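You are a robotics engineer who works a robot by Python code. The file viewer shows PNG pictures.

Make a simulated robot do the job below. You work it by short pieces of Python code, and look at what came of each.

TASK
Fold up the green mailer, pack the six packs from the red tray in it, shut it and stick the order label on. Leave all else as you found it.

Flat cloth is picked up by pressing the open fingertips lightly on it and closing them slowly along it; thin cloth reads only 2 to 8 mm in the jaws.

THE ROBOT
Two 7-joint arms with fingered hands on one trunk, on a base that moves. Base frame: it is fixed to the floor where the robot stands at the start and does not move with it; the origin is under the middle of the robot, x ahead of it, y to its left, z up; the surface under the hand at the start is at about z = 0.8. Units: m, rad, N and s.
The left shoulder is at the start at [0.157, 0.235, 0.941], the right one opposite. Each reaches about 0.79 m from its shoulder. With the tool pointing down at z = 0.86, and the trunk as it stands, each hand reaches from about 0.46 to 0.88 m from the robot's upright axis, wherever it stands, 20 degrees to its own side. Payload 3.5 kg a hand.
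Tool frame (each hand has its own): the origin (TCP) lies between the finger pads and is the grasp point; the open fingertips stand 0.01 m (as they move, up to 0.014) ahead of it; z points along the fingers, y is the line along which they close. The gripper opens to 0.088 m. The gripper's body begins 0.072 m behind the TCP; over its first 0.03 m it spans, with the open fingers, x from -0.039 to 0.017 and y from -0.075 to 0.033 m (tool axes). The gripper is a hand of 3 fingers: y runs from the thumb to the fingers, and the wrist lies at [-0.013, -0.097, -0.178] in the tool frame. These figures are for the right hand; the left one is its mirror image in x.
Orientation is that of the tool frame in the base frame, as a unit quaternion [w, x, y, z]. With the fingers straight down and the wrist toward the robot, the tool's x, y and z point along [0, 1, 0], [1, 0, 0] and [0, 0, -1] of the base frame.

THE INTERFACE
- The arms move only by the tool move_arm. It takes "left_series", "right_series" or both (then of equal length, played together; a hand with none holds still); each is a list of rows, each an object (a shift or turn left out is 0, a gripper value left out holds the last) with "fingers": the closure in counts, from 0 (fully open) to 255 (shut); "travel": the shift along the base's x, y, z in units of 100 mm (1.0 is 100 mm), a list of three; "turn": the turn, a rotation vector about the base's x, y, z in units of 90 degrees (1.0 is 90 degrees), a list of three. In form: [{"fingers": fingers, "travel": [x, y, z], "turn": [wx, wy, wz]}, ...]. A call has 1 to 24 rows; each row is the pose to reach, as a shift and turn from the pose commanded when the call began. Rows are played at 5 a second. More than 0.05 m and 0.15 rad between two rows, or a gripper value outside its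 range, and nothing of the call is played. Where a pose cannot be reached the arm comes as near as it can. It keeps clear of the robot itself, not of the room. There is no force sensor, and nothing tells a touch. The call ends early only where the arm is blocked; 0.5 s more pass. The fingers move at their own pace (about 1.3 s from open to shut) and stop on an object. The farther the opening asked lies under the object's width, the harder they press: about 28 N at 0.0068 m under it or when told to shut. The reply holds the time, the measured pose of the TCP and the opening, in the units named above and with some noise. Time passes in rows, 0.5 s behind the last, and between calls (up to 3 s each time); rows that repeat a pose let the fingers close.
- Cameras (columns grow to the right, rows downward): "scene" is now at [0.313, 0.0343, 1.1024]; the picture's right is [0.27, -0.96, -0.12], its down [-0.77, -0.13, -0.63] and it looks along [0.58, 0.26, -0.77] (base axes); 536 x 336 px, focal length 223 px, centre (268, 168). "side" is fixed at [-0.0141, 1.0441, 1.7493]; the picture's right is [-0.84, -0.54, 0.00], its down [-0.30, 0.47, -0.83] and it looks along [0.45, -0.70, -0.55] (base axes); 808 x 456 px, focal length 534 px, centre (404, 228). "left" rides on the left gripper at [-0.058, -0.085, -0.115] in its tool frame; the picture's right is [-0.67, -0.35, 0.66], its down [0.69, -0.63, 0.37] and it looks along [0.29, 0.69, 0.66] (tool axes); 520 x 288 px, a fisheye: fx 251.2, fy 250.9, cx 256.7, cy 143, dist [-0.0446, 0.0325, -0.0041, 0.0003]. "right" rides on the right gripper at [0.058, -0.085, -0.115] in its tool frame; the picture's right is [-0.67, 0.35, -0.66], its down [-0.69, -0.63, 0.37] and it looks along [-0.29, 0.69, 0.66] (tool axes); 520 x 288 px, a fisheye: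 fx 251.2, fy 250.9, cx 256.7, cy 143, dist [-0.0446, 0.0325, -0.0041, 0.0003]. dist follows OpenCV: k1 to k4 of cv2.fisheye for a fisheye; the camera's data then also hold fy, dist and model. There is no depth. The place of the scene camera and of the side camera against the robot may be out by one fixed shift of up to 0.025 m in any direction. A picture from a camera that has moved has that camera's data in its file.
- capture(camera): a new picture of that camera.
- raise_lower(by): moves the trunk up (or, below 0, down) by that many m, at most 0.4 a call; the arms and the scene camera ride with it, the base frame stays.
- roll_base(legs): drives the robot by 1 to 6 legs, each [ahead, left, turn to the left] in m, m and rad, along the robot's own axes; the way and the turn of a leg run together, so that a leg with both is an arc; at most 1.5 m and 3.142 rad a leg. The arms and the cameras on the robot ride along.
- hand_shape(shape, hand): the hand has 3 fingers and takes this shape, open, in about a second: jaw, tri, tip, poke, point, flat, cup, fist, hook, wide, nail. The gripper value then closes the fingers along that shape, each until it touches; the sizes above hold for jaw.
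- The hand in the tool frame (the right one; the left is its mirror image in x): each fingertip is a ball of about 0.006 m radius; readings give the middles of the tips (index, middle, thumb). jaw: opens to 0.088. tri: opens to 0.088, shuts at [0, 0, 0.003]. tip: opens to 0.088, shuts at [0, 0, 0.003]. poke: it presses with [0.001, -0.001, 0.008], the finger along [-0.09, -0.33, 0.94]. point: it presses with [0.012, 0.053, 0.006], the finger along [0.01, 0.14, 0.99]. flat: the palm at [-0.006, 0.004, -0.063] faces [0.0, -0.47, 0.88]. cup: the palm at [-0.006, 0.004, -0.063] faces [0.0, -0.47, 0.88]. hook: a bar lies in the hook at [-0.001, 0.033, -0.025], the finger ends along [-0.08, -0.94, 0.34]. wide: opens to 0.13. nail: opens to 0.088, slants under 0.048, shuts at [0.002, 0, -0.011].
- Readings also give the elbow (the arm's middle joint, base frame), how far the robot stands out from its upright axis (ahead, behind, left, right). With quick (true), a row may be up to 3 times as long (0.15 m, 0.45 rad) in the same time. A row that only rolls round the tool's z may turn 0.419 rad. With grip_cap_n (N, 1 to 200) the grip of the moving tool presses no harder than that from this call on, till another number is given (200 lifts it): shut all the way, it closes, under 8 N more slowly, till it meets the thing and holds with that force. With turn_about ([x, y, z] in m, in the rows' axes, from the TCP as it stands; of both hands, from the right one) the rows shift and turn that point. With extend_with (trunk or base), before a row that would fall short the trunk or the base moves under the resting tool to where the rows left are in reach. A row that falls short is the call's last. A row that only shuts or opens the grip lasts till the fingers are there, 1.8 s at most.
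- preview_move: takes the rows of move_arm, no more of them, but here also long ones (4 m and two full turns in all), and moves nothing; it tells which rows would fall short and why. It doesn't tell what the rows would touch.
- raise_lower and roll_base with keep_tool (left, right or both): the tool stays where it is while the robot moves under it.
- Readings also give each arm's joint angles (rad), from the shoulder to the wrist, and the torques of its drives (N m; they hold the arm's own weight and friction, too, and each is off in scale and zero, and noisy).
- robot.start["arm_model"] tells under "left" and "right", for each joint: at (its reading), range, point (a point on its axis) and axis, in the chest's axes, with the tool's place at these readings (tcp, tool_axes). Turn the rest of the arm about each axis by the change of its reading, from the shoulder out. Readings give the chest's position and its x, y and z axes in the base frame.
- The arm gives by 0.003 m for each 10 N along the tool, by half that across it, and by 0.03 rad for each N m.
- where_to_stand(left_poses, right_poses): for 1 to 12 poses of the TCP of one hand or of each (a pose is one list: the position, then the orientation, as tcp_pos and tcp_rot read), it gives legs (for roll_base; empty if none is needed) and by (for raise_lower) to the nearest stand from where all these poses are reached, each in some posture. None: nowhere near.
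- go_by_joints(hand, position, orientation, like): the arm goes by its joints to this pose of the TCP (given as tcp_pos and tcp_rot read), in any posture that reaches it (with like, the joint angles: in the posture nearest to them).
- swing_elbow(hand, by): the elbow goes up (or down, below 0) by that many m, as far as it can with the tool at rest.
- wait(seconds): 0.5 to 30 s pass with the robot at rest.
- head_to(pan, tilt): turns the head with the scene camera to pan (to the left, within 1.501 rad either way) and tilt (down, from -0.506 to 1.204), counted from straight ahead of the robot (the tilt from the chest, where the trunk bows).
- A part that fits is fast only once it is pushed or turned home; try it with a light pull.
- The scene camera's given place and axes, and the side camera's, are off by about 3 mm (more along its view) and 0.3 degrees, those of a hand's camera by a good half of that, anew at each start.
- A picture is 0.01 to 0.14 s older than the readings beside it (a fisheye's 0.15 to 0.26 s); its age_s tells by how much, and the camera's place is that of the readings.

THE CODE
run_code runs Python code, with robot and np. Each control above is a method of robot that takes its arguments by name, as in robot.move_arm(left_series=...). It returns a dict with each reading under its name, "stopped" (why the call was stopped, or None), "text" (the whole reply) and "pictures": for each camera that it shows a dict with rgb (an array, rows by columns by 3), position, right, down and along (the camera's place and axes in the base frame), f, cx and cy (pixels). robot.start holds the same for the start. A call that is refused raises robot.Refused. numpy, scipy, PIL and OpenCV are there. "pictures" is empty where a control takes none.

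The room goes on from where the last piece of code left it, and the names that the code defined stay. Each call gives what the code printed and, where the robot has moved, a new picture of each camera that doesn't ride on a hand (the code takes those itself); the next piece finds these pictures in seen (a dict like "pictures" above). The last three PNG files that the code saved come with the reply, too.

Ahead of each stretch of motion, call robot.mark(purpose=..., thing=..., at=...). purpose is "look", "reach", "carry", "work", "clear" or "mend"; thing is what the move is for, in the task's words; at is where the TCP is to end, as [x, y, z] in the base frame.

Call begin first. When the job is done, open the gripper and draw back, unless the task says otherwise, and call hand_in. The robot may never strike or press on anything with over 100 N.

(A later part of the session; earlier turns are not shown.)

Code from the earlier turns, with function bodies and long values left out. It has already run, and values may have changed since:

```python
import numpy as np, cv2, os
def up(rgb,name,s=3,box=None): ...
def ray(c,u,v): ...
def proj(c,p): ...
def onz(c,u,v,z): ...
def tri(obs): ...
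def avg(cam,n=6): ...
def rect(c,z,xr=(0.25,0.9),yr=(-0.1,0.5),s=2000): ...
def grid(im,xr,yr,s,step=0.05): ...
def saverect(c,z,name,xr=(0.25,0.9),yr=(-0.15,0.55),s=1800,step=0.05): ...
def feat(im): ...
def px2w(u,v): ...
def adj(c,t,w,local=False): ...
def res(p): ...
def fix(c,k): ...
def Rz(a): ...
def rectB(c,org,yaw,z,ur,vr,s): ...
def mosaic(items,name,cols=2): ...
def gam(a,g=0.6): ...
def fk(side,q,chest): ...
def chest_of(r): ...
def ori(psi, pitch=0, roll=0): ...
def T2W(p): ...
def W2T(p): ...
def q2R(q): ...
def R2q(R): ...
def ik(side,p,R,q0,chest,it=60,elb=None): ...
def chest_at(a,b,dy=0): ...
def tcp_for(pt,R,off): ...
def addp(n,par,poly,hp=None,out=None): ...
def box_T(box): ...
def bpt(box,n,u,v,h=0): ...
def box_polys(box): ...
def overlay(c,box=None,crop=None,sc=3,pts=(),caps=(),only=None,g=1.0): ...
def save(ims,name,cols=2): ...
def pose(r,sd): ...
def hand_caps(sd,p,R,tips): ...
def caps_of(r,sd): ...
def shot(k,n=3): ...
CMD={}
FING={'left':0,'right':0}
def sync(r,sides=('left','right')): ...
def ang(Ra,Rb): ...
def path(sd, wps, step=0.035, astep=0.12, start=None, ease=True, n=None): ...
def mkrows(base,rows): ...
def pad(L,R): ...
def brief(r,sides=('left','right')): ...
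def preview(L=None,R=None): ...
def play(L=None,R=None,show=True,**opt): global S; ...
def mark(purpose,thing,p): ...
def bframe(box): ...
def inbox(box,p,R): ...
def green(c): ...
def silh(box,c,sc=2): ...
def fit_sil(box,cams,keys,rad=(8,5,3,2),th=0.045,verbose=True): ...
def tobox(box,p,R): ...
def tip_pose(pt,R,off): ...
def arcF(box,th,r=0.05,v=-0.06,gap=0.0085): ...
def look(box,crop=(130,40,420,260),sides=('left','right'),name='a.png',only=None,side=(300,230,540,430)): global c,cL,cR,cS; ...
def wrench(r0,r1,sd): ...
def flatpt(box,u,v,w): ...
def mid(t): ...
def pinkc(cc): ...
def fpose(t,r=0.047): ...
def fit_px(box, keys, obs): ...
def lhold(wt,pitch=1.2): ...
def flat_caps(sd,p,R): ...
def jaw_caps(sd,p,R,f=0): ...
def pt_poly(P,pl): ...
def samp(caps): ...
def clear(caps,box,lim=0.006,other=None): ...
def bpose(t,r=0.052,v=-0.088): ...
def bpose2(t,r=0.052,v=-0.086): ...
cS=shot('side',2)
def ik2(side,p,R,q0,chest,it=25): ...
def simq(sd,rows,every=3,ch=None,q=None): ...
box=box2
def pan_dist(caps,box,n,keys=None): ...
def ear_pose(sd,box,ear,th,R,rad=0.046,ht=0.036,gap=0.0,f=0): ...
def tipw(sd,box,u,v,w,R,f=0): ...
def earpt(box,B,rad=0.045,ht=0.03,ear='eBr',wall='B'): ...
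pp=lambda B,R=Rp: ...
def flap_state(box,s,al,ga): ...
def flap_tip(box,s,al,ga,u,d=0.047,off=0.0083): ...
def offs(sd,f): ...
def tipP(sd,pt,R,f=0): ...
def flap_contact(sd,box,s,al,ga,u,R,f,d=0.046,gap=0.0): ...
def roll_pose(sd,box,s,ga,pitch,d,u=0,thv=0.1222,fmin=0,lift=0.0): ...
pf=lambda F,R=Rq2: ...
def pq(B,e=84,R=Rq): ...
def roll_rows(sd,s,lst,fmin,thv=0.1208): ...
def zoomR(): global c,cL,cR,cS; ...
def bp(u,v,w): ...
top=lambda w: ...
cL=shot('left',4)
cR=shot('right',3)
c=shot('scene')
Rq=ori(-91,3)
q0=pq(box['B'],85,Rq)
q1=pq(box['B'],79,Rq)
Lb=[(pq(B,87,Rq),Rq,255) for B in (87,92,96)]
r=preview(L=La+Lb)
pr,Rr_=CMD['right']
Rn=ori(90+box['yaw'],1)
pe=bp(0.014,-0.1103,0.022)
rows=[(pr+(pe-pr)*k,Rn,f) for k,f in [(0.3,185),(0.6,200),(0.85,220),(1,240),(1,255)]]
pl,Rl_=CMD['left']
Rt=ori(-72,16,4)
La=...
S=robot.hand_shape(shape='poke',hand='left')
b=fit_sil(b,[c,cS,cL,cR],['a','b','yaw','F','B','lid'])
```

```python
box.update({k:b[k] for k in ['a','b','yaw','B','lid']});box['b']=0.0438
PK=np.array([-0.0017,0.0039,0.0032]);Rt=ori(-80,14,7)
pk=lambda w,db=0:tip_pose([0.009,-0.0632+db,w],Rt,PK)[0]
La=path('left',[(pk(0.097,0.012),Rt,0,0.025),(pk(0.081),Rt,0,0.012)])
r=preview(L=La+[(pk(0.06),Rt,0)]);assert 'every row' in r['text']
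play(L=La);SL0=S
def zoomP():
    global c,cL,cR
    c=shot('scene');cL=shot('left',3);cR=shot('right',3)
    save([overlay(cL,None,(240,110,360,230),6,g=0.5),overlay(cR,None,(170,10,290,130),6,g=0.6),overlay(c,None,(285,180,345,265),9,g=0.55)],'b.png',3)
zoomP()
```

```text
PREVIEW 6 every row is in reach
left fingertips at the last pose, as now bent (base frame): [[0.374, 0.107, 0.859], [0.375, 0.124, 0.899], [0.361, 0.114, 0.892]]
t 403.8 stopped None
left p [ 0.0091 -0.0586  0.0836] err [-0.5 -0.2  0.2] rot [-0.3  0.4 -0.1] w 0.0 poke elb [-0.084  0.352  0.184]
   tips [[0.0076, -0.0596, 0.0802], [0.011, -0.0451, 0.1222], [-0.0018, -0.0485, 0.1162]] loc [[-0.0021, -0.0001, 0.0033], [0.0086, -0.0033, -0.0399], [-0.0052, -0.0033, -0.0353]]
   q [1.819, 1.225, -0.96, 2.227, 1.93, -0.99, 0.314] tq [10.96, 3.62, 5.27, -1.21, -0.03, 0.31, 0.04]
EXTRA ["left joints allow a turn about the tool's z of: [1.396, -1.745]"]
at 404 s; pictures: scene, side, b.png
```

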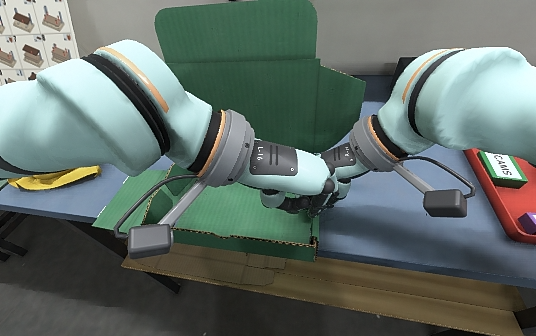

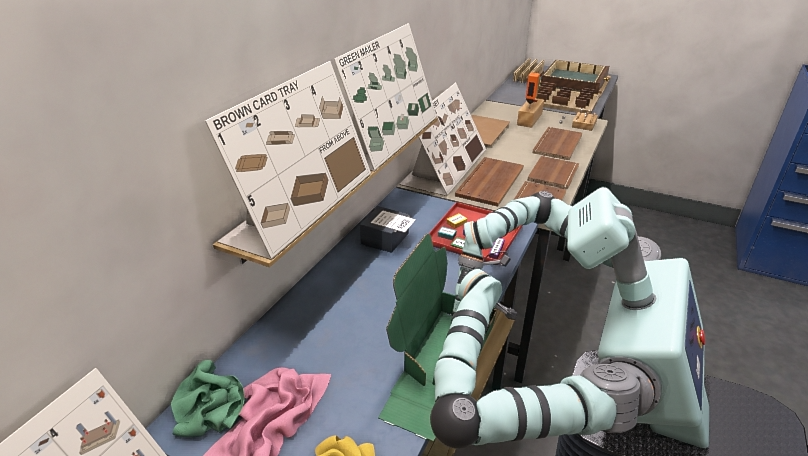

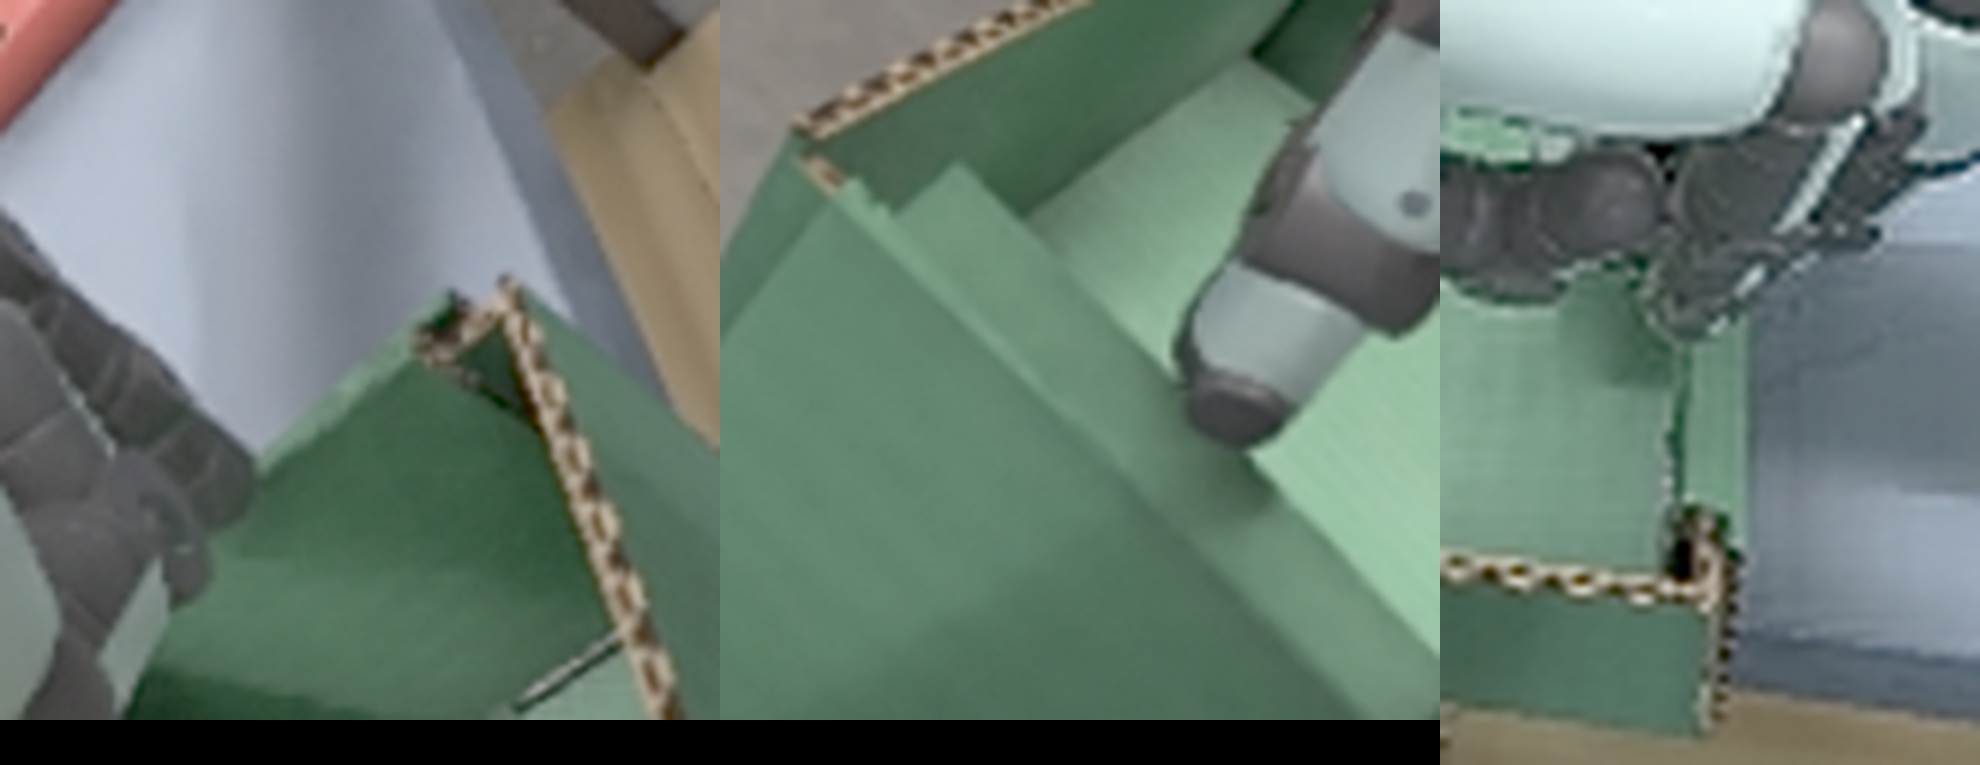

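```python
Lb=[(pk(w,-0.001),Rt,0) for w in (0.076,0.071,0.066,0.061,0.057)]
mark('work','green mailer: press the right wall top down',Lb[-1][0])
play(L=Lb);print(wrench(SL0,S,'left'));brief(S,['right'])
zoomP()
```

```text
t 405.3 stopped None
left p [ 0.0076 -0.0618  0.0754] err [-2.  -2.3 16. ] rot [-1.3 -0.1 -0. ] w 0.0 poke elb [-0.084  0.355  0.174]
   tips [[0.0103, -0.0705, 0.0726], [0.0092, -0.0476, 0.1138], [-0.0027, -0.0512, 0.1074]] loc [[0.0007, 0.0079, 0.0052], [0.0086, -0.0033, -0.0399], [-0.0044, -0.0032, -0.0348]]
   q [1.78, 1.22, -0.962, 2.239, 1.874, -0.955, 0.314] tq [-3.71, 1.54, -9.69, 2.33, 0.38, -4.45, -0.31]
EXTRA ["left joints allow a turn about the tool's z of: [1.571, -1.745]"]
[-0.2  0.1 40.9]
t 405.3 stopped None
right p [ 0.0572 -0.069   0.0182] err [ 0.9 -1.  -3.8] rot [-0.2 -0.  -0.2] w 0.0102 jaw elb [-0.035 -0.438  0.162]
   tips [[0.0528, -0.058, 0.0162], [0.0667, -0.0572, 0.0157], [0.058, -0.0755, 0.0173]] loc [[0.0048, 0.0109, 0.0021], [-0.0091, 0.0121, 0.0027], [-0.0009, -0.0065, 0.0008]]
   q [1.862, 0.93, -1.122, 1.826, 2.142, -1.236, 0.079] tq [14.86, 2.54, 7.99, 0.65, 0.89, 1.23, 0.2]
EXTRA ["left joints allow a turn about the tool's z of: [1.571, -1.745]"]
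at 405 s; pictures: scene, side, b.png
```

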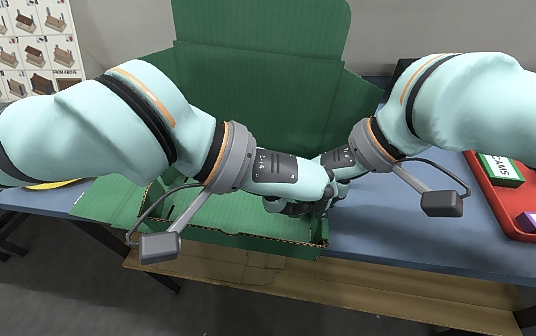

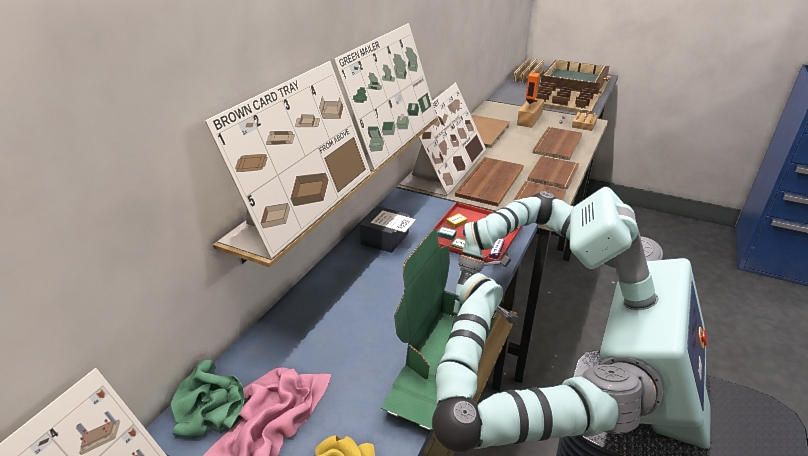

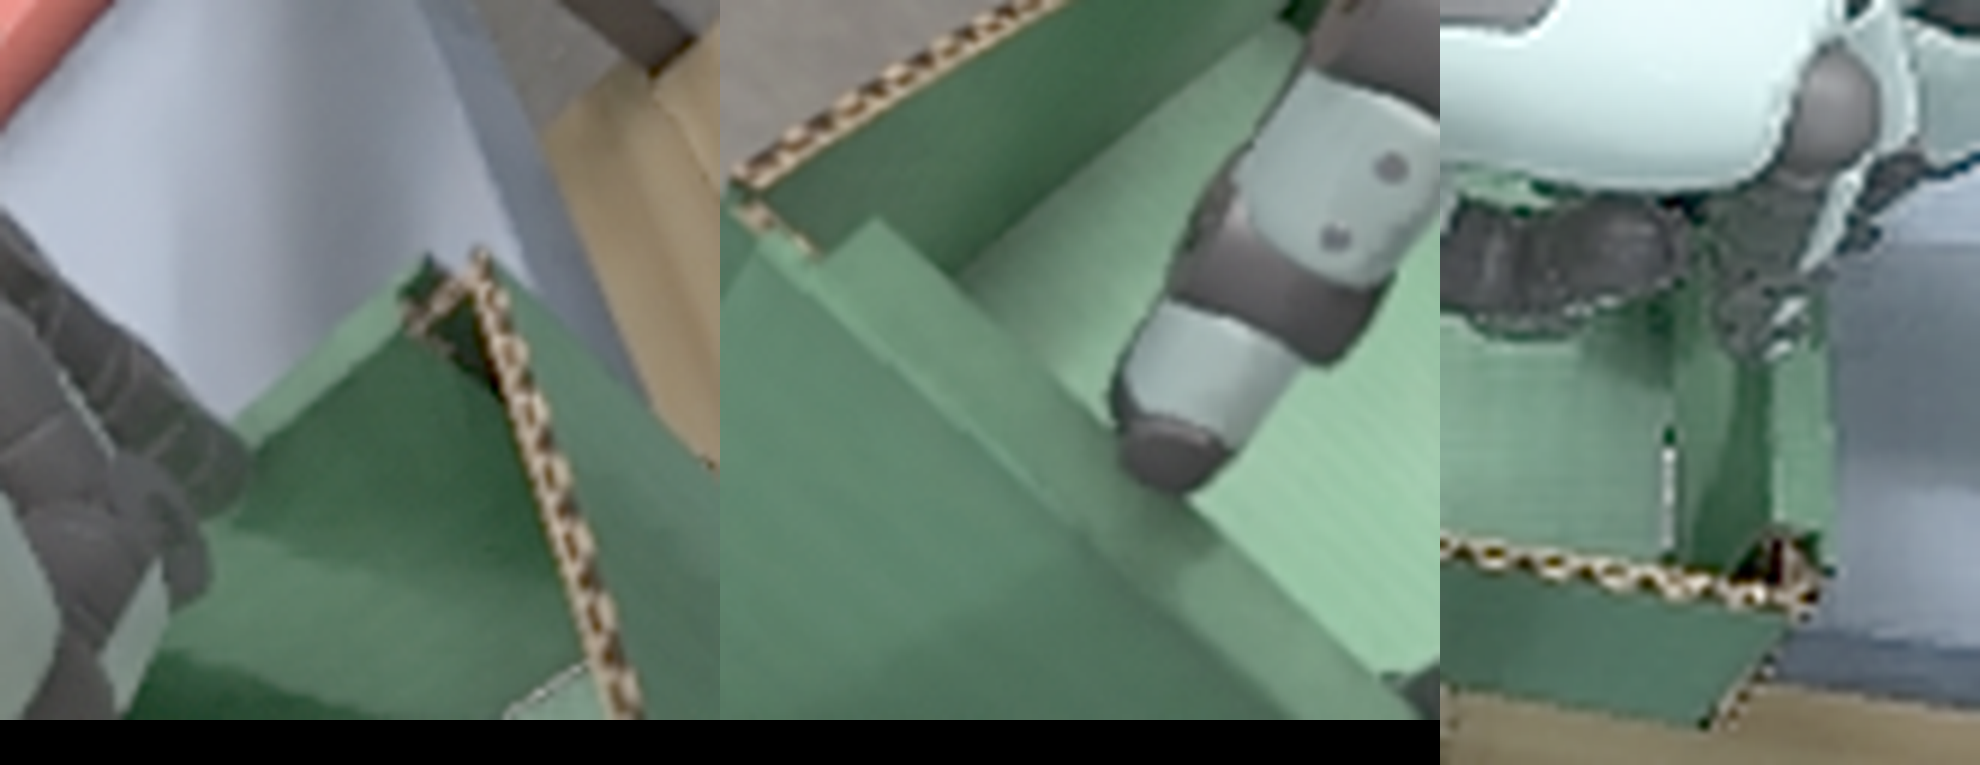

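```python
cL=shot('left',5);cS=shot('side',4)
save([overlay(cL,None,(270,190,370,280),8,g=0.5),overlay(c,None,(290,200,335,260),12,g=0.55),overlay(cR,None,(160,15,240,85),10,g=0.6)],'b.png',3)
print(S['text'])
```

```text
time_s: 405.3
left_tcp_pos: [0.3727, 0.1095, 0.8754]
left_tcp_rot: [0.123, 0.98, 0.136, 0.078]
left_grip_width: 0.0
left_shape: poke
left_fingertips: [[0.0007, 0.0079, 0.0052], [0.0086, -0.0033, -0.0399], [-0.0044, -0.0032, -0.0348]]
left_joint angles: [1.78, 1.22, -0.962, 2.239, 1.874, -0.955, 0.314]
left_joint torques: [-3.71, 1.54, -9.69, 2.33, 0.38, -4.45, -0.31]
left_elbow: [0.2339, 0.5128, 0.9742]
right_tcp_pos: [0.4228, 0.108, 0.8182]
right_tcp_rot: [0.0, -0.043, 0.999, 0.007]
right_grip_width: 0.0102
right_shape: jaw
right_fingertips: [[0.0048, 0.0109, 0.0021], [-0.0091, 0.0121, 0.0027], [-0.0009, -0.0065, 0.0008]]
right_joint angles: [1.862, 0.93, -1.122, 1.826, 2.142, -1.236, 0.079]
right_joint torques: [14.86, 2.54, 7.99, 0.65, 0.89, 1.23, 0.2]
right_elbow: [0.374, -0.2692, 0.9619]
left joints allow a turn about the tool's z of: [1.571, -1.745]
trunk travel left (down, up): [-0.051, 0.403]
robot x, y, heading: [-0.0984, 0.0364, 0.112]
stands out: [0.589, 0.252, 0.497, 0.418]
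chest position: [-0.0031, 0.0489, 0.9473]
chest axes: [[0.9022, 0.1037, -0.4186], [-0.1142, 0.9935, -0.0001], [0.4158, 0.0479, 0.9082]]
head pan, tilt: [0.201, 0.401]
at 405 s; pictures: none, as the robot has not moved
```

```python
save([overlay(cL,None,(270,190,370,280),8,g=0.5),overlay(c,None,(290,200,335,260),12,g=0.55),overlay(cR,None,(160,15,240,85),10,g=0.6)],'d.png',3)
```

```text
at 405 s; pictures: none, as the robot has not moved
```

```python
save([overlay(cL,None,(270,190,370,280),8,g=0.5),overlay(c,None,(290,200,335,260),12,g=0.55),overlay(cR,None,(160,15,240,85),10,g=0.6),overlay(cR,None,(100,80,330,270),3.6,g=0.6)],'b.png',2)
```

```text
at 405 s; pictures: b.png
```

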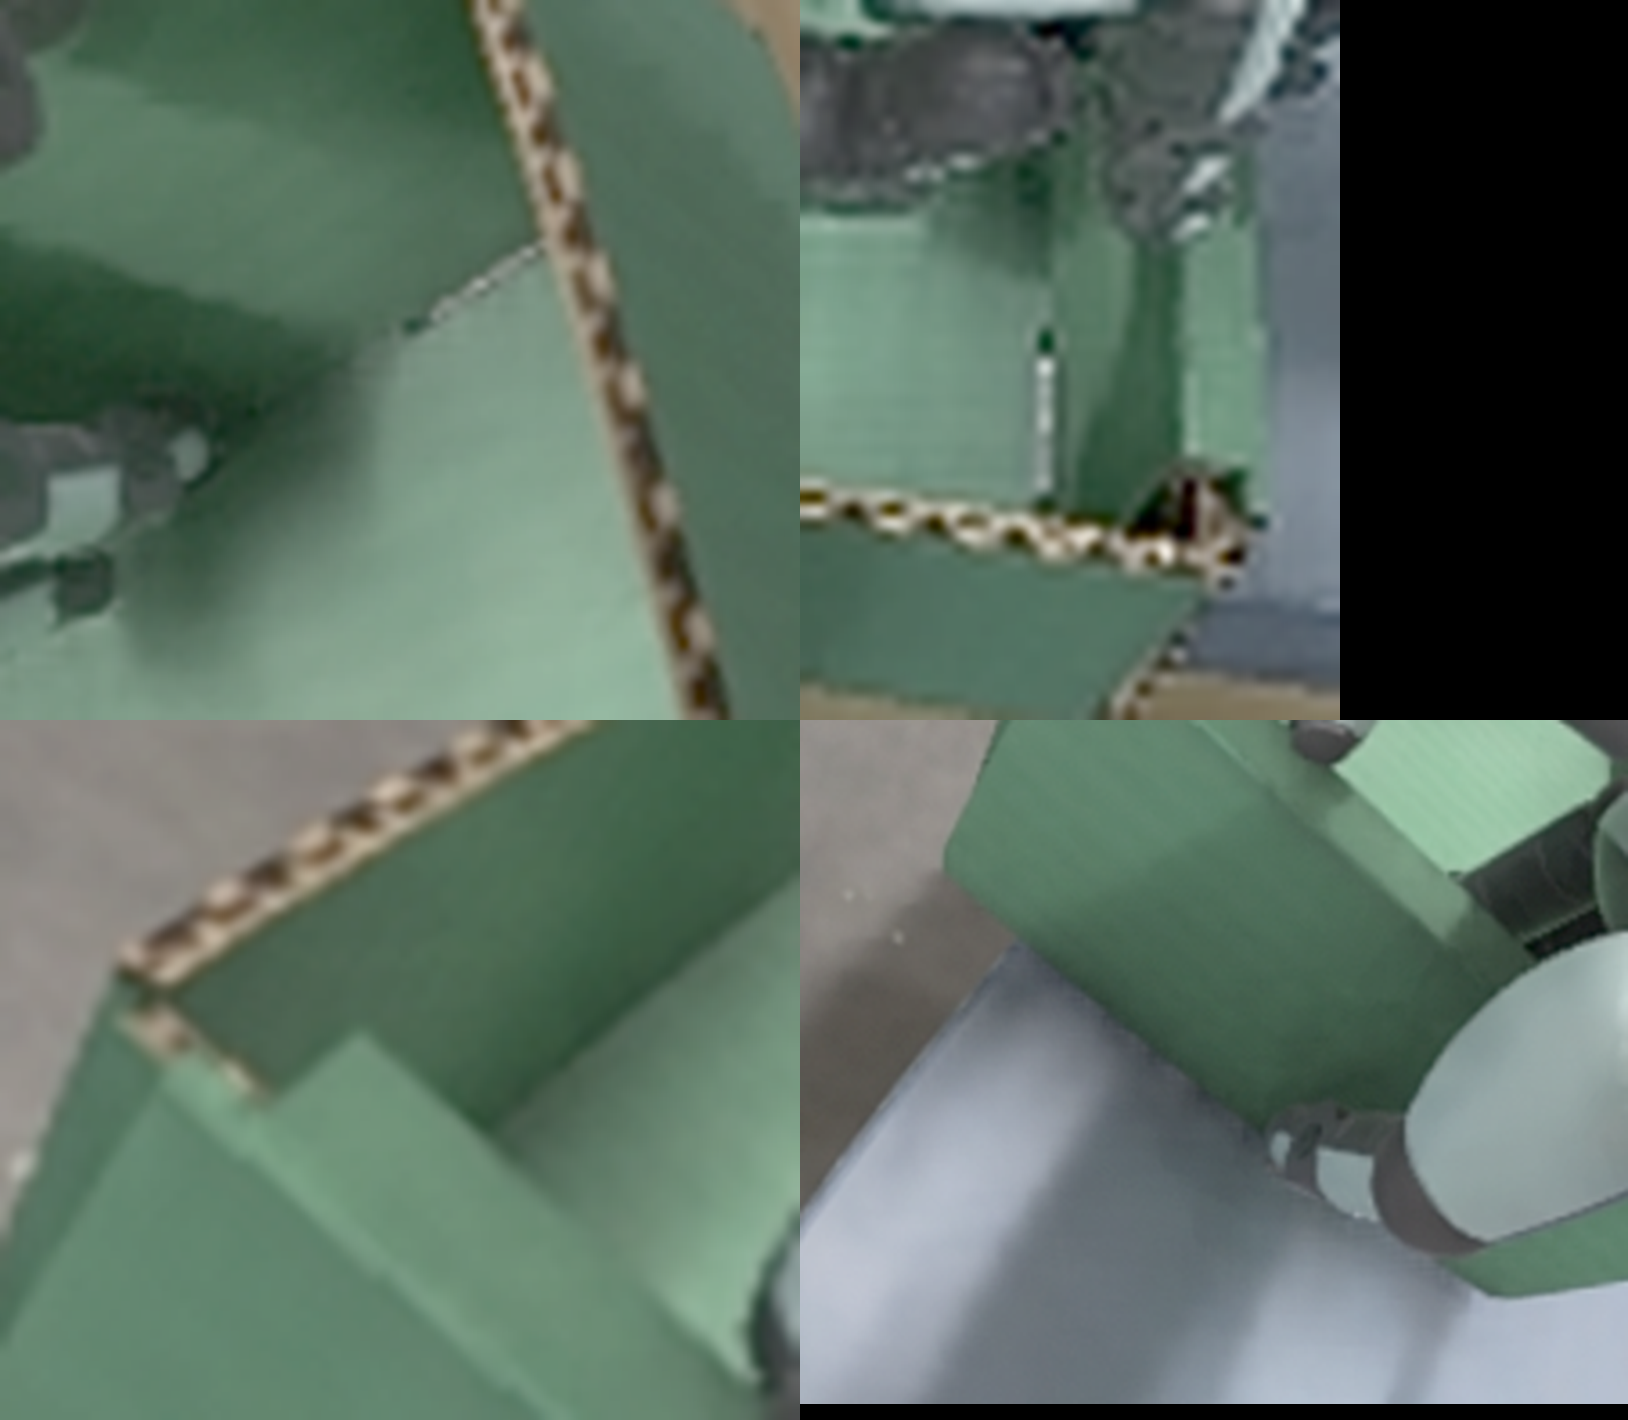

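```python
Lb=[(pk(w,-0.001),Rt,0) for w in (0.063,0.070,0.077,0.086)]+[(pk(0.095,0.012),Rt,0)]
mark('clear','green mailer: top of the right wall',Lb[-1][0])
play(L=Lb);brief(S,['right'])
c=shot('scene');cL=shot('left',4);cR=shot('right',3)
save([overlay(cL,None,(270,130,390,260),6,g=0.5),overlay(c,None,(285,195,335,265),11,g=0.55),overlay(cR,None,(170,15,250,85),10,g=0.6)],'b.png',2)
```

```text
t 406.7 stopped None
left p [ 0.0088 -0.0485  0.0984] err [-0.8 -2.1  1. ] rot [-0.1  0.3  0. ] w 0.0 poke elb [-0.092  0.358  0.188]
   tips [[0.0071, -0.0472, 0.096], [0.0106, -0.0352, 0.1371], [-0.0013, -0.0386, 0.1307]] loc [[-0.0017, -0.0021, 0.0018], [0.0086, -0.0033, -0.0399], [-0.0044, -0.0032, -0.0348]]
   q [1.833, 1.264, -0.929, 2.225, 2.007, -1.016, 0.286] tq [10.88, 2.68, 4.73, -1.51, -0.02, 0.3, 0.06]
EXTRA ["left joints allow a turn about the tool's z of: [1.222, -2.094]"]
t 406.7 stopped None
right p [ 0.057  -0.069   0.0226] err [ 0.7 -1.   0.6] rot [-0.1  0.1 -0.1] w 0.0101 jaw elb [-0.036 -0.436  0.163]
   tips [[0.0522, -0.0573, 0.0202], [0.0665, -0.0571, 0.0201], [0.0567, -0.0756, 0.0217]] loc [[0.0052, 0.0115, 0.0026], [-0.0091, 0.0121, 0.0027], [0.0002, -0.0066, 0.0008]]
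   q [1.873, 0.935, -1.121, 1.834, 2.147, -1.239, 0.089] tq [12.31, 3.5, 5.76, -0.92, 0.14, 0.23, 0.01]
EXTRA ["left joints allow a turn about the tool's z of: [1.222, -2.094]"]
at 407 s; pictures: scene, side, b.png
```

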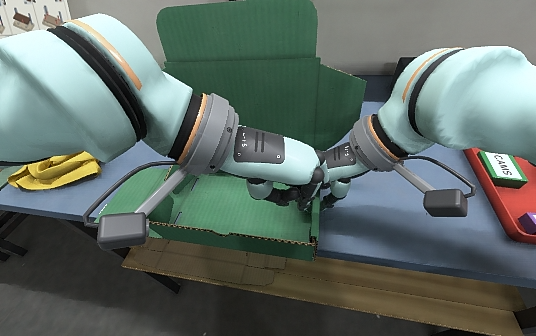

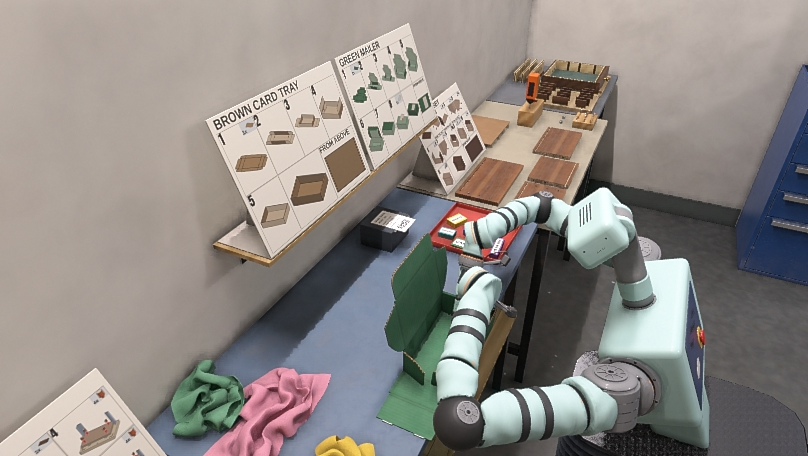

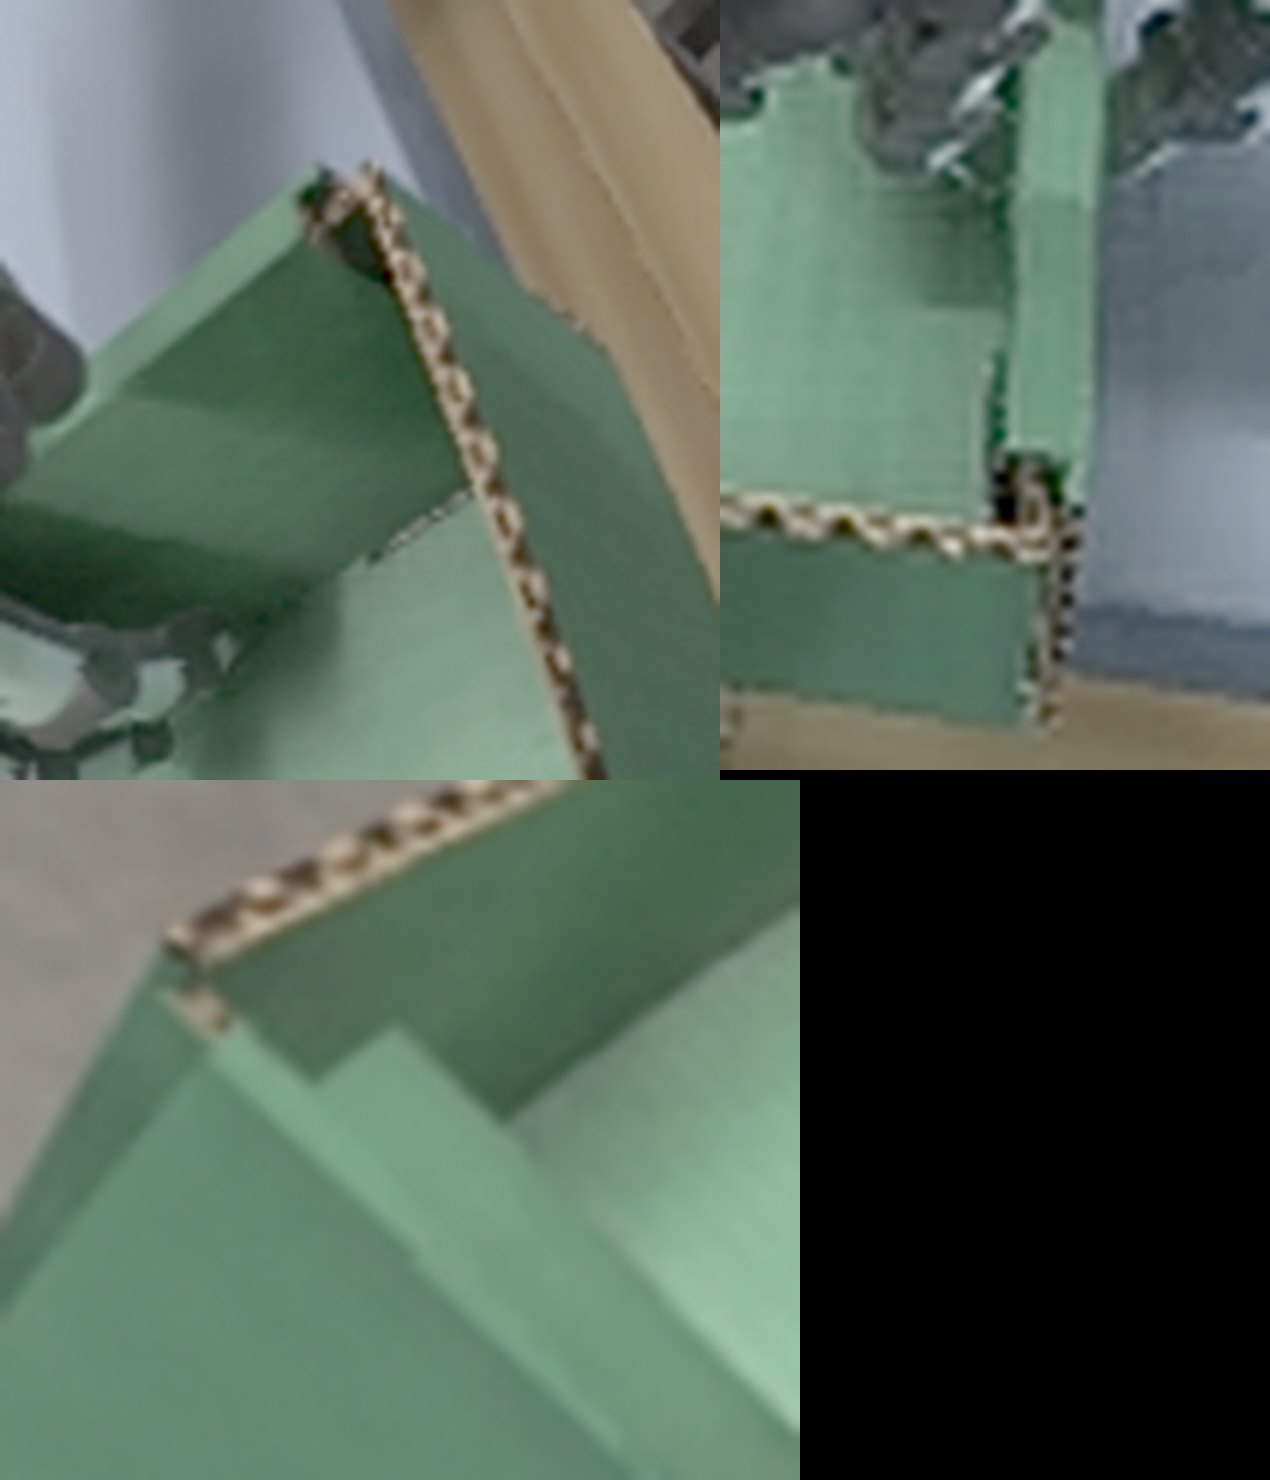

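```python
pr,Rr_=CMD['right']
play(R=[(pr,Rr_,205)],grip_cap_n=25)
c=shot('scene');cL=shot('left',4);cR=shot('right',3)
save([overlay(cL,None,(250,130,390,280),5.2,g=0.5),overlay(c,None,(285,175,345,265),9,g=0.55),overlay(cR,None,(170,15,250,85),10,g=0.6)],'b.png',2)
```

```text
t 408.0 stopped None
right p [ 0.057  -0.0691  0.0224] err [ 0.7 -1.1  0.4] rot [-0.1 -0.  -0.1] w 0.0167 jaw elb [-0.036 -0.436  0.163]
   tips [[0.0522, -0.0547, 0.0197], [0.0662, -0.0553, 0.0199], [0.0569, -0.0821, 0.0204]] loc [[0.0052, 0.0142, 0.0029], [-0.0088, 0.014, 0.0027], [-0.0002, -0.013, 0.0018]]
   q [1.871, 0.935, -1.121, 1.834, 2.145, -1.237, 0.089] tq [12.49, 3.7, 5.25, -0.25, 0.14, 0.26, 0.06]
EXTRA ["right joints allow a turn about the tool's z of: [1.222, -1.047]"]
at 408 s; pictures: scene, side, b.png
```

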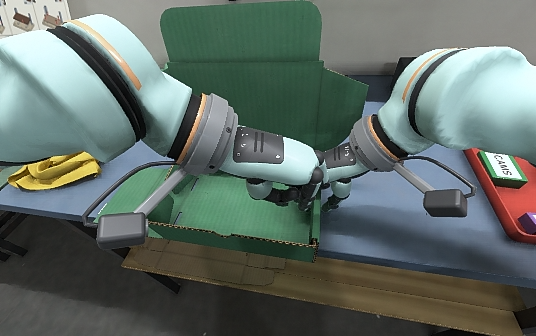

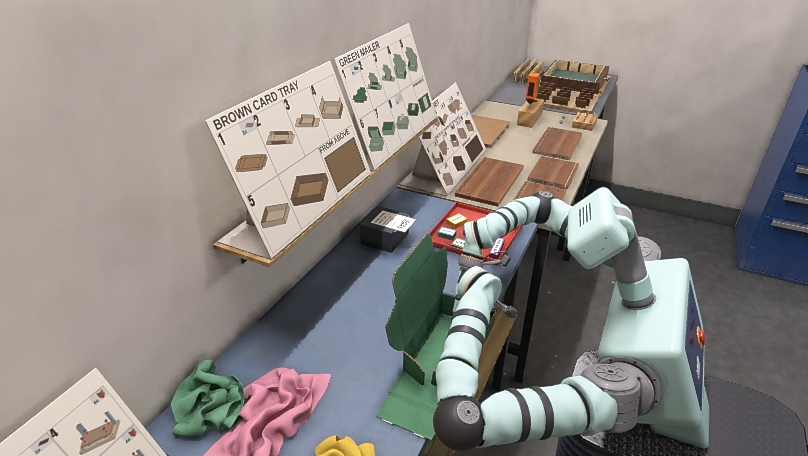

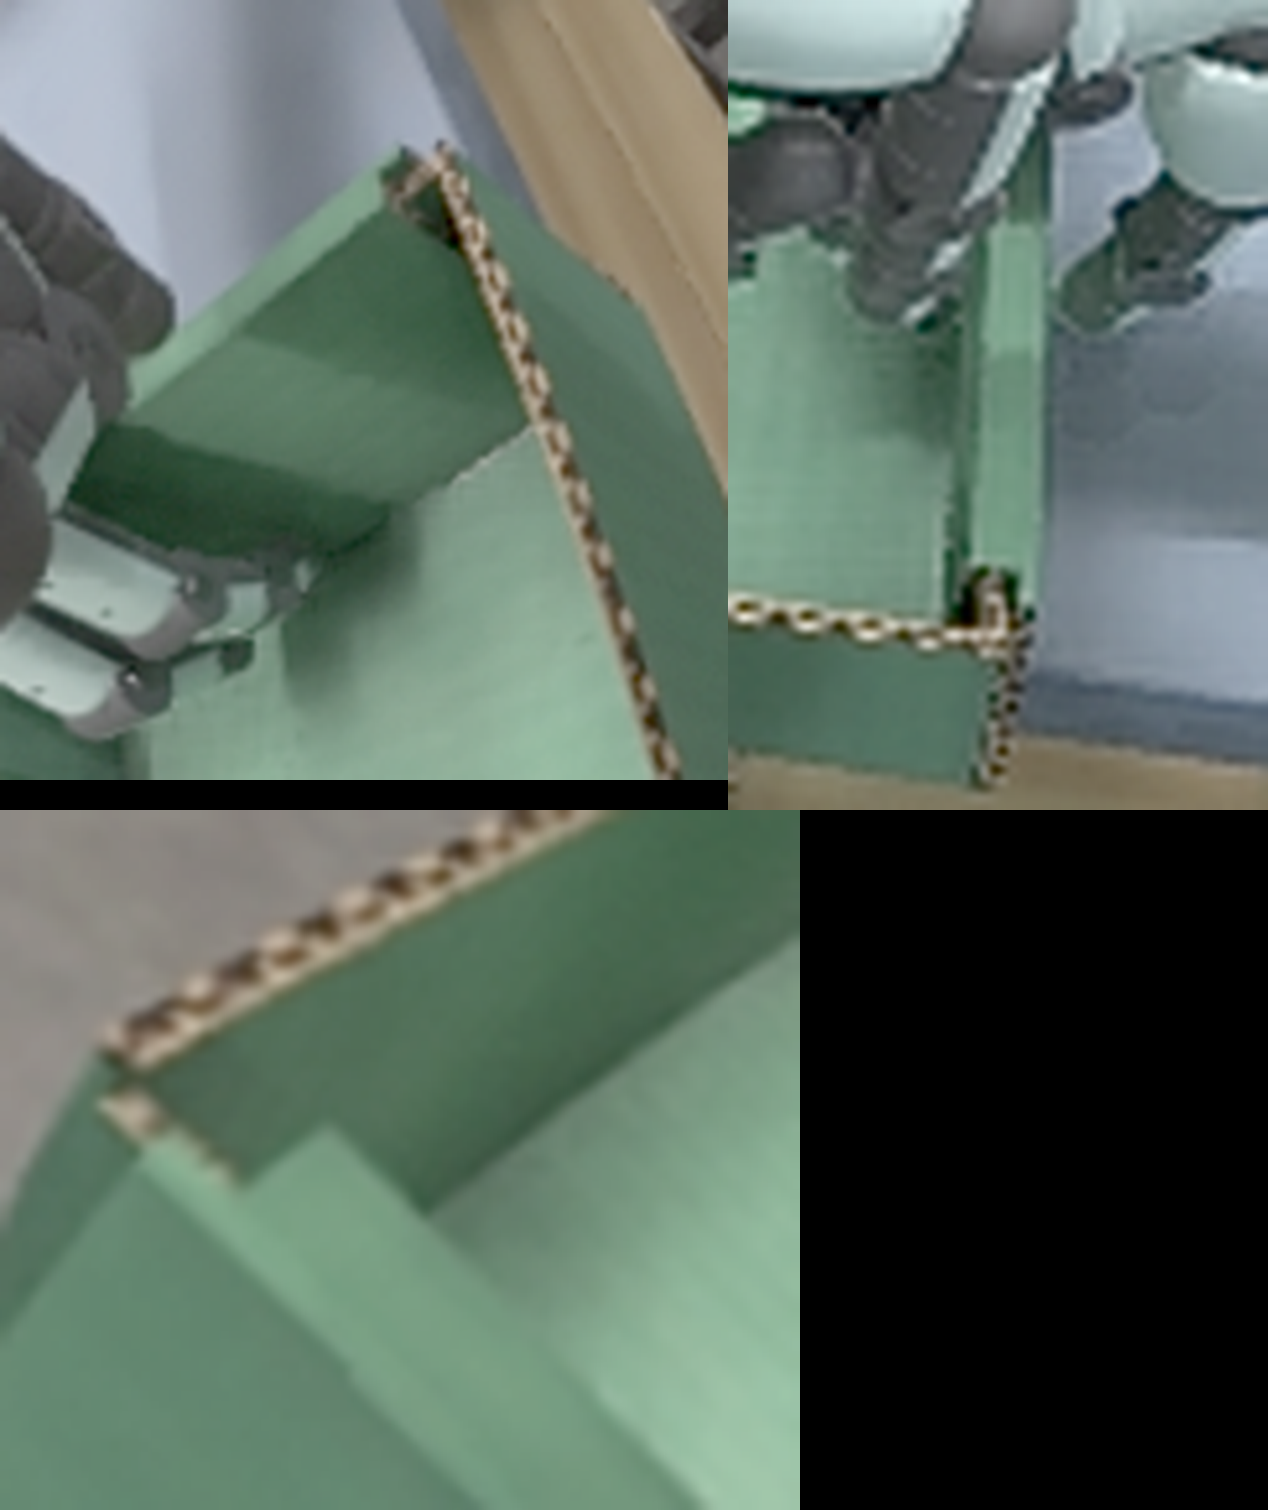

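```python
b=dict(box,Tr=90,Ir=90,B=86,F=86,eBl=74,eFl=78);look(b,crop=(130,110,380,300));b=fit_sil(b,[c,cS,cL,cR],['a','b','yaw','F','B','lid'])
box=b
boxN=dict(box,a=0.036,b=-0.105,yaw=0.0)
def left_flap_plan(bx,start,hd0=-68):
    Rf=ori(hd0,35);f0=90
    o,Rb=bframe(bx)
    e=bpt(bx,'Il',-0.056,0.25)
    tB=np.array([-0.0185,e[1]+0.001,-0.020]);pB=tipP('left',tB,Rf,f0);tA=tB+[0,0.018,0]
    wA=[(tipP('left',np.array([-0.01,tB[1]-0.03,0.09]),ori(hd0,25),f0),ori(hd0,25),f0,0.04),(tipP('left',tA+[-0.003,0.002,0.04],Rf,f0),Rf,f0,0.03),(tipP('left',tA+[0,0,0.004],Rf,f0),Rf,f0,0.018),(pB,Rf,f0,0.012)]
    La=path('left',wA,start=start)
    u0=tobox(bx,tB,Rf)[0][0];wB=[];sts=[]
    for al,ga,u,k,pt,d in [(8,4,u0,0,35,0.059),(18,8,u0+0.002,0.05,35,0.055),(30,10,u0+0.008,0.25,34,0.051),(45,10,-0.025,0.5,33,0.047),(62,10,-0.004,0.8,32,0.046),(78,10,0.01,1,32,0.046),(89,14,0.01,1,32,0.046),(89,30,0.01,1,32,0.046)]:
        R=ori(hd0+(-90+bx['yaw']-hd0)*k,pt);p,bb=flap_contact('left',bx,'l',al,ga,u,R,f0,d);wB.append((p,R,f0,0.018));sts.append(bb)
    return La,path('left',wB,start=La[-1]),wB,sts
La,Lb,wB,sts=left_flap_plan(boxN,None)
for p,R,f in La[-6:]: print(np.round(p+R@offs('left',f),3),clear(jaw_caps('left',p,R,f),boxN,0.008))
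for (p,R,f,s),bb in zip(wB,sts): print(np.round(p+R@offs('left',f),3),clear(jaw_caps('left',p,R,f),bb,0.008))
simq('left',La+Lb,3);r=preview(L=La+Lb)
```

```text
{'a': 0.0498, 'b': 0.0435, 'yaw': -0.228, 'F': 87.9639, 'B': 89.6468, 'lid': -9.1781} 377 med 0.38
[-0.02   0.162  0.036] 
[-0.021  0.166  0.013] 
[-0.019  0.165 -0.008] m2-table:6
[-0.018  0.163 -0.017] m2-table:5
[-0.018  0.152 -0.02 ] i2-Il:3 m2-Il:7 m2-table:5
[-0.018  0.146 -0.02 ] i2-Il:-2 m2-Il:2 m2-table:5
[-0.018  0.144 -0.002] i1-Il:7 i2-Il:-0 m2-Il:3 m2-table:5
[-0.016  0.137  0.027] i2-Il:-0 m2-Il:4
[-0.011  0.123  0.056] i2-Il:-0 m2-Il:2
[0.011 0.098 0.083] i2-Il:-0 m2-Il:1
[0.032 0.065 0.107] i2-Il:-0 m2-Il:-0
[0.046 0.033 0.119] i2-Il:0 m2-Il:-0
[0.046 0.007 0.121] i2-Il:1 m2-Il:-0
[ 0.046 -0.007  0.119] i2-Il:1 m2-Il:-0
0 [ 0.006 -0.027  0.097] 0.0 [ 1.77  1.35 -0.89  2.25  2.05 -0.98  0.21] [[-0.11, 0.377, 0.186], [-0.024, 0.109, 0.245]]
3 [-0.015  0.098  0.088] 0.0 [ 1.26  1.97 -0.66  2.33  2.78 -0.68 -0.68] [[-0.272, 0.437, 0.24], [-0.057, 0.248, 0.219]]
6 [-0.03   0.174  0.05 ] 0.0001 [ 2.56  2.27 -2.19  2.29  2.84 -0.87 -0.96] [[-0.347, 0.45, 0.174], [-0.083, 0.338, 0.158]]
9 [-0.032  0.192 -0.025] 0.0512 [ 2.76  2.37 -2.55  2.17  2.84 -0.89 -1.3 ] [[-0.357, 0.448, 0.132], [-0.083, 0.368, 0.094]]
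12 [-0.031  0.173 -0.038] 0.0895 [ 2.75  2.29 -2.55  2.21  2.84 -0.76 -1.44] [[-0.342, 0.451, 0.149], [-0.078, 0.348, 0.101]]
15 [-0.03   0.166  0.004] 0.0231 [ 2.77  2.31 -2.55  2.24  2.84 -0.81 -1.22] [[-0.344, 0.45, 0.144], [-0.081, 0.34, 0.106]]
18 [-0.014  0.143  0.05 ] 0.0534 [ 2.95  2.15 -2.55  2.19  2.84 -0.88 -1.11] [[-0.301, 0.451, 0.175], [-0.045, 0.32, 0.164]]
21 [0.018 0.109 0.082] 0.0001 [ 0.78  1.55 -0.13  2.04  2.84 -1.07 -0.71] [[-0.224, 0.446, 0.124], [0.008, 0.287, 0.18]]
24 [0.044 0.065 0.102] 0.0 [ 1.23  1.4  -0.46  1.91  2.81 -1.18 -0.6 ] [[-0.157, 0.415, 0.12], [0.056, 0.241, 0.202]]
27 [0.044 0.024 0.103] 0.0001 [ 1.35  1.33 -0.59  1.95  2.69 -1.07 -0.54] [[-0.134, 0.4, 0.122], [0.057, 0.2, 0.202]]
PREVIEW 28 left hand would fall short: row 9, 10, 11, 12, 13, 14, 15, 16, 17, 18, 19, 20, 21, 22, 23, 24 (row 9: joint 3, 5 at its end (1 is at the shoulder); short by 0.024 m and 0.0 rad; another posture of the arm reaches the last pose; with extend_with the robot looks for a place from which the rows are in reach)
left fingertips at the last pose, as now bent (base frame): [[0.397, 0.196, 0.9], [0.405, 0.221, 0.934], [0.392, 0.218, 0.931]]
at 408 s; pictures: scene, side, a.png
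```

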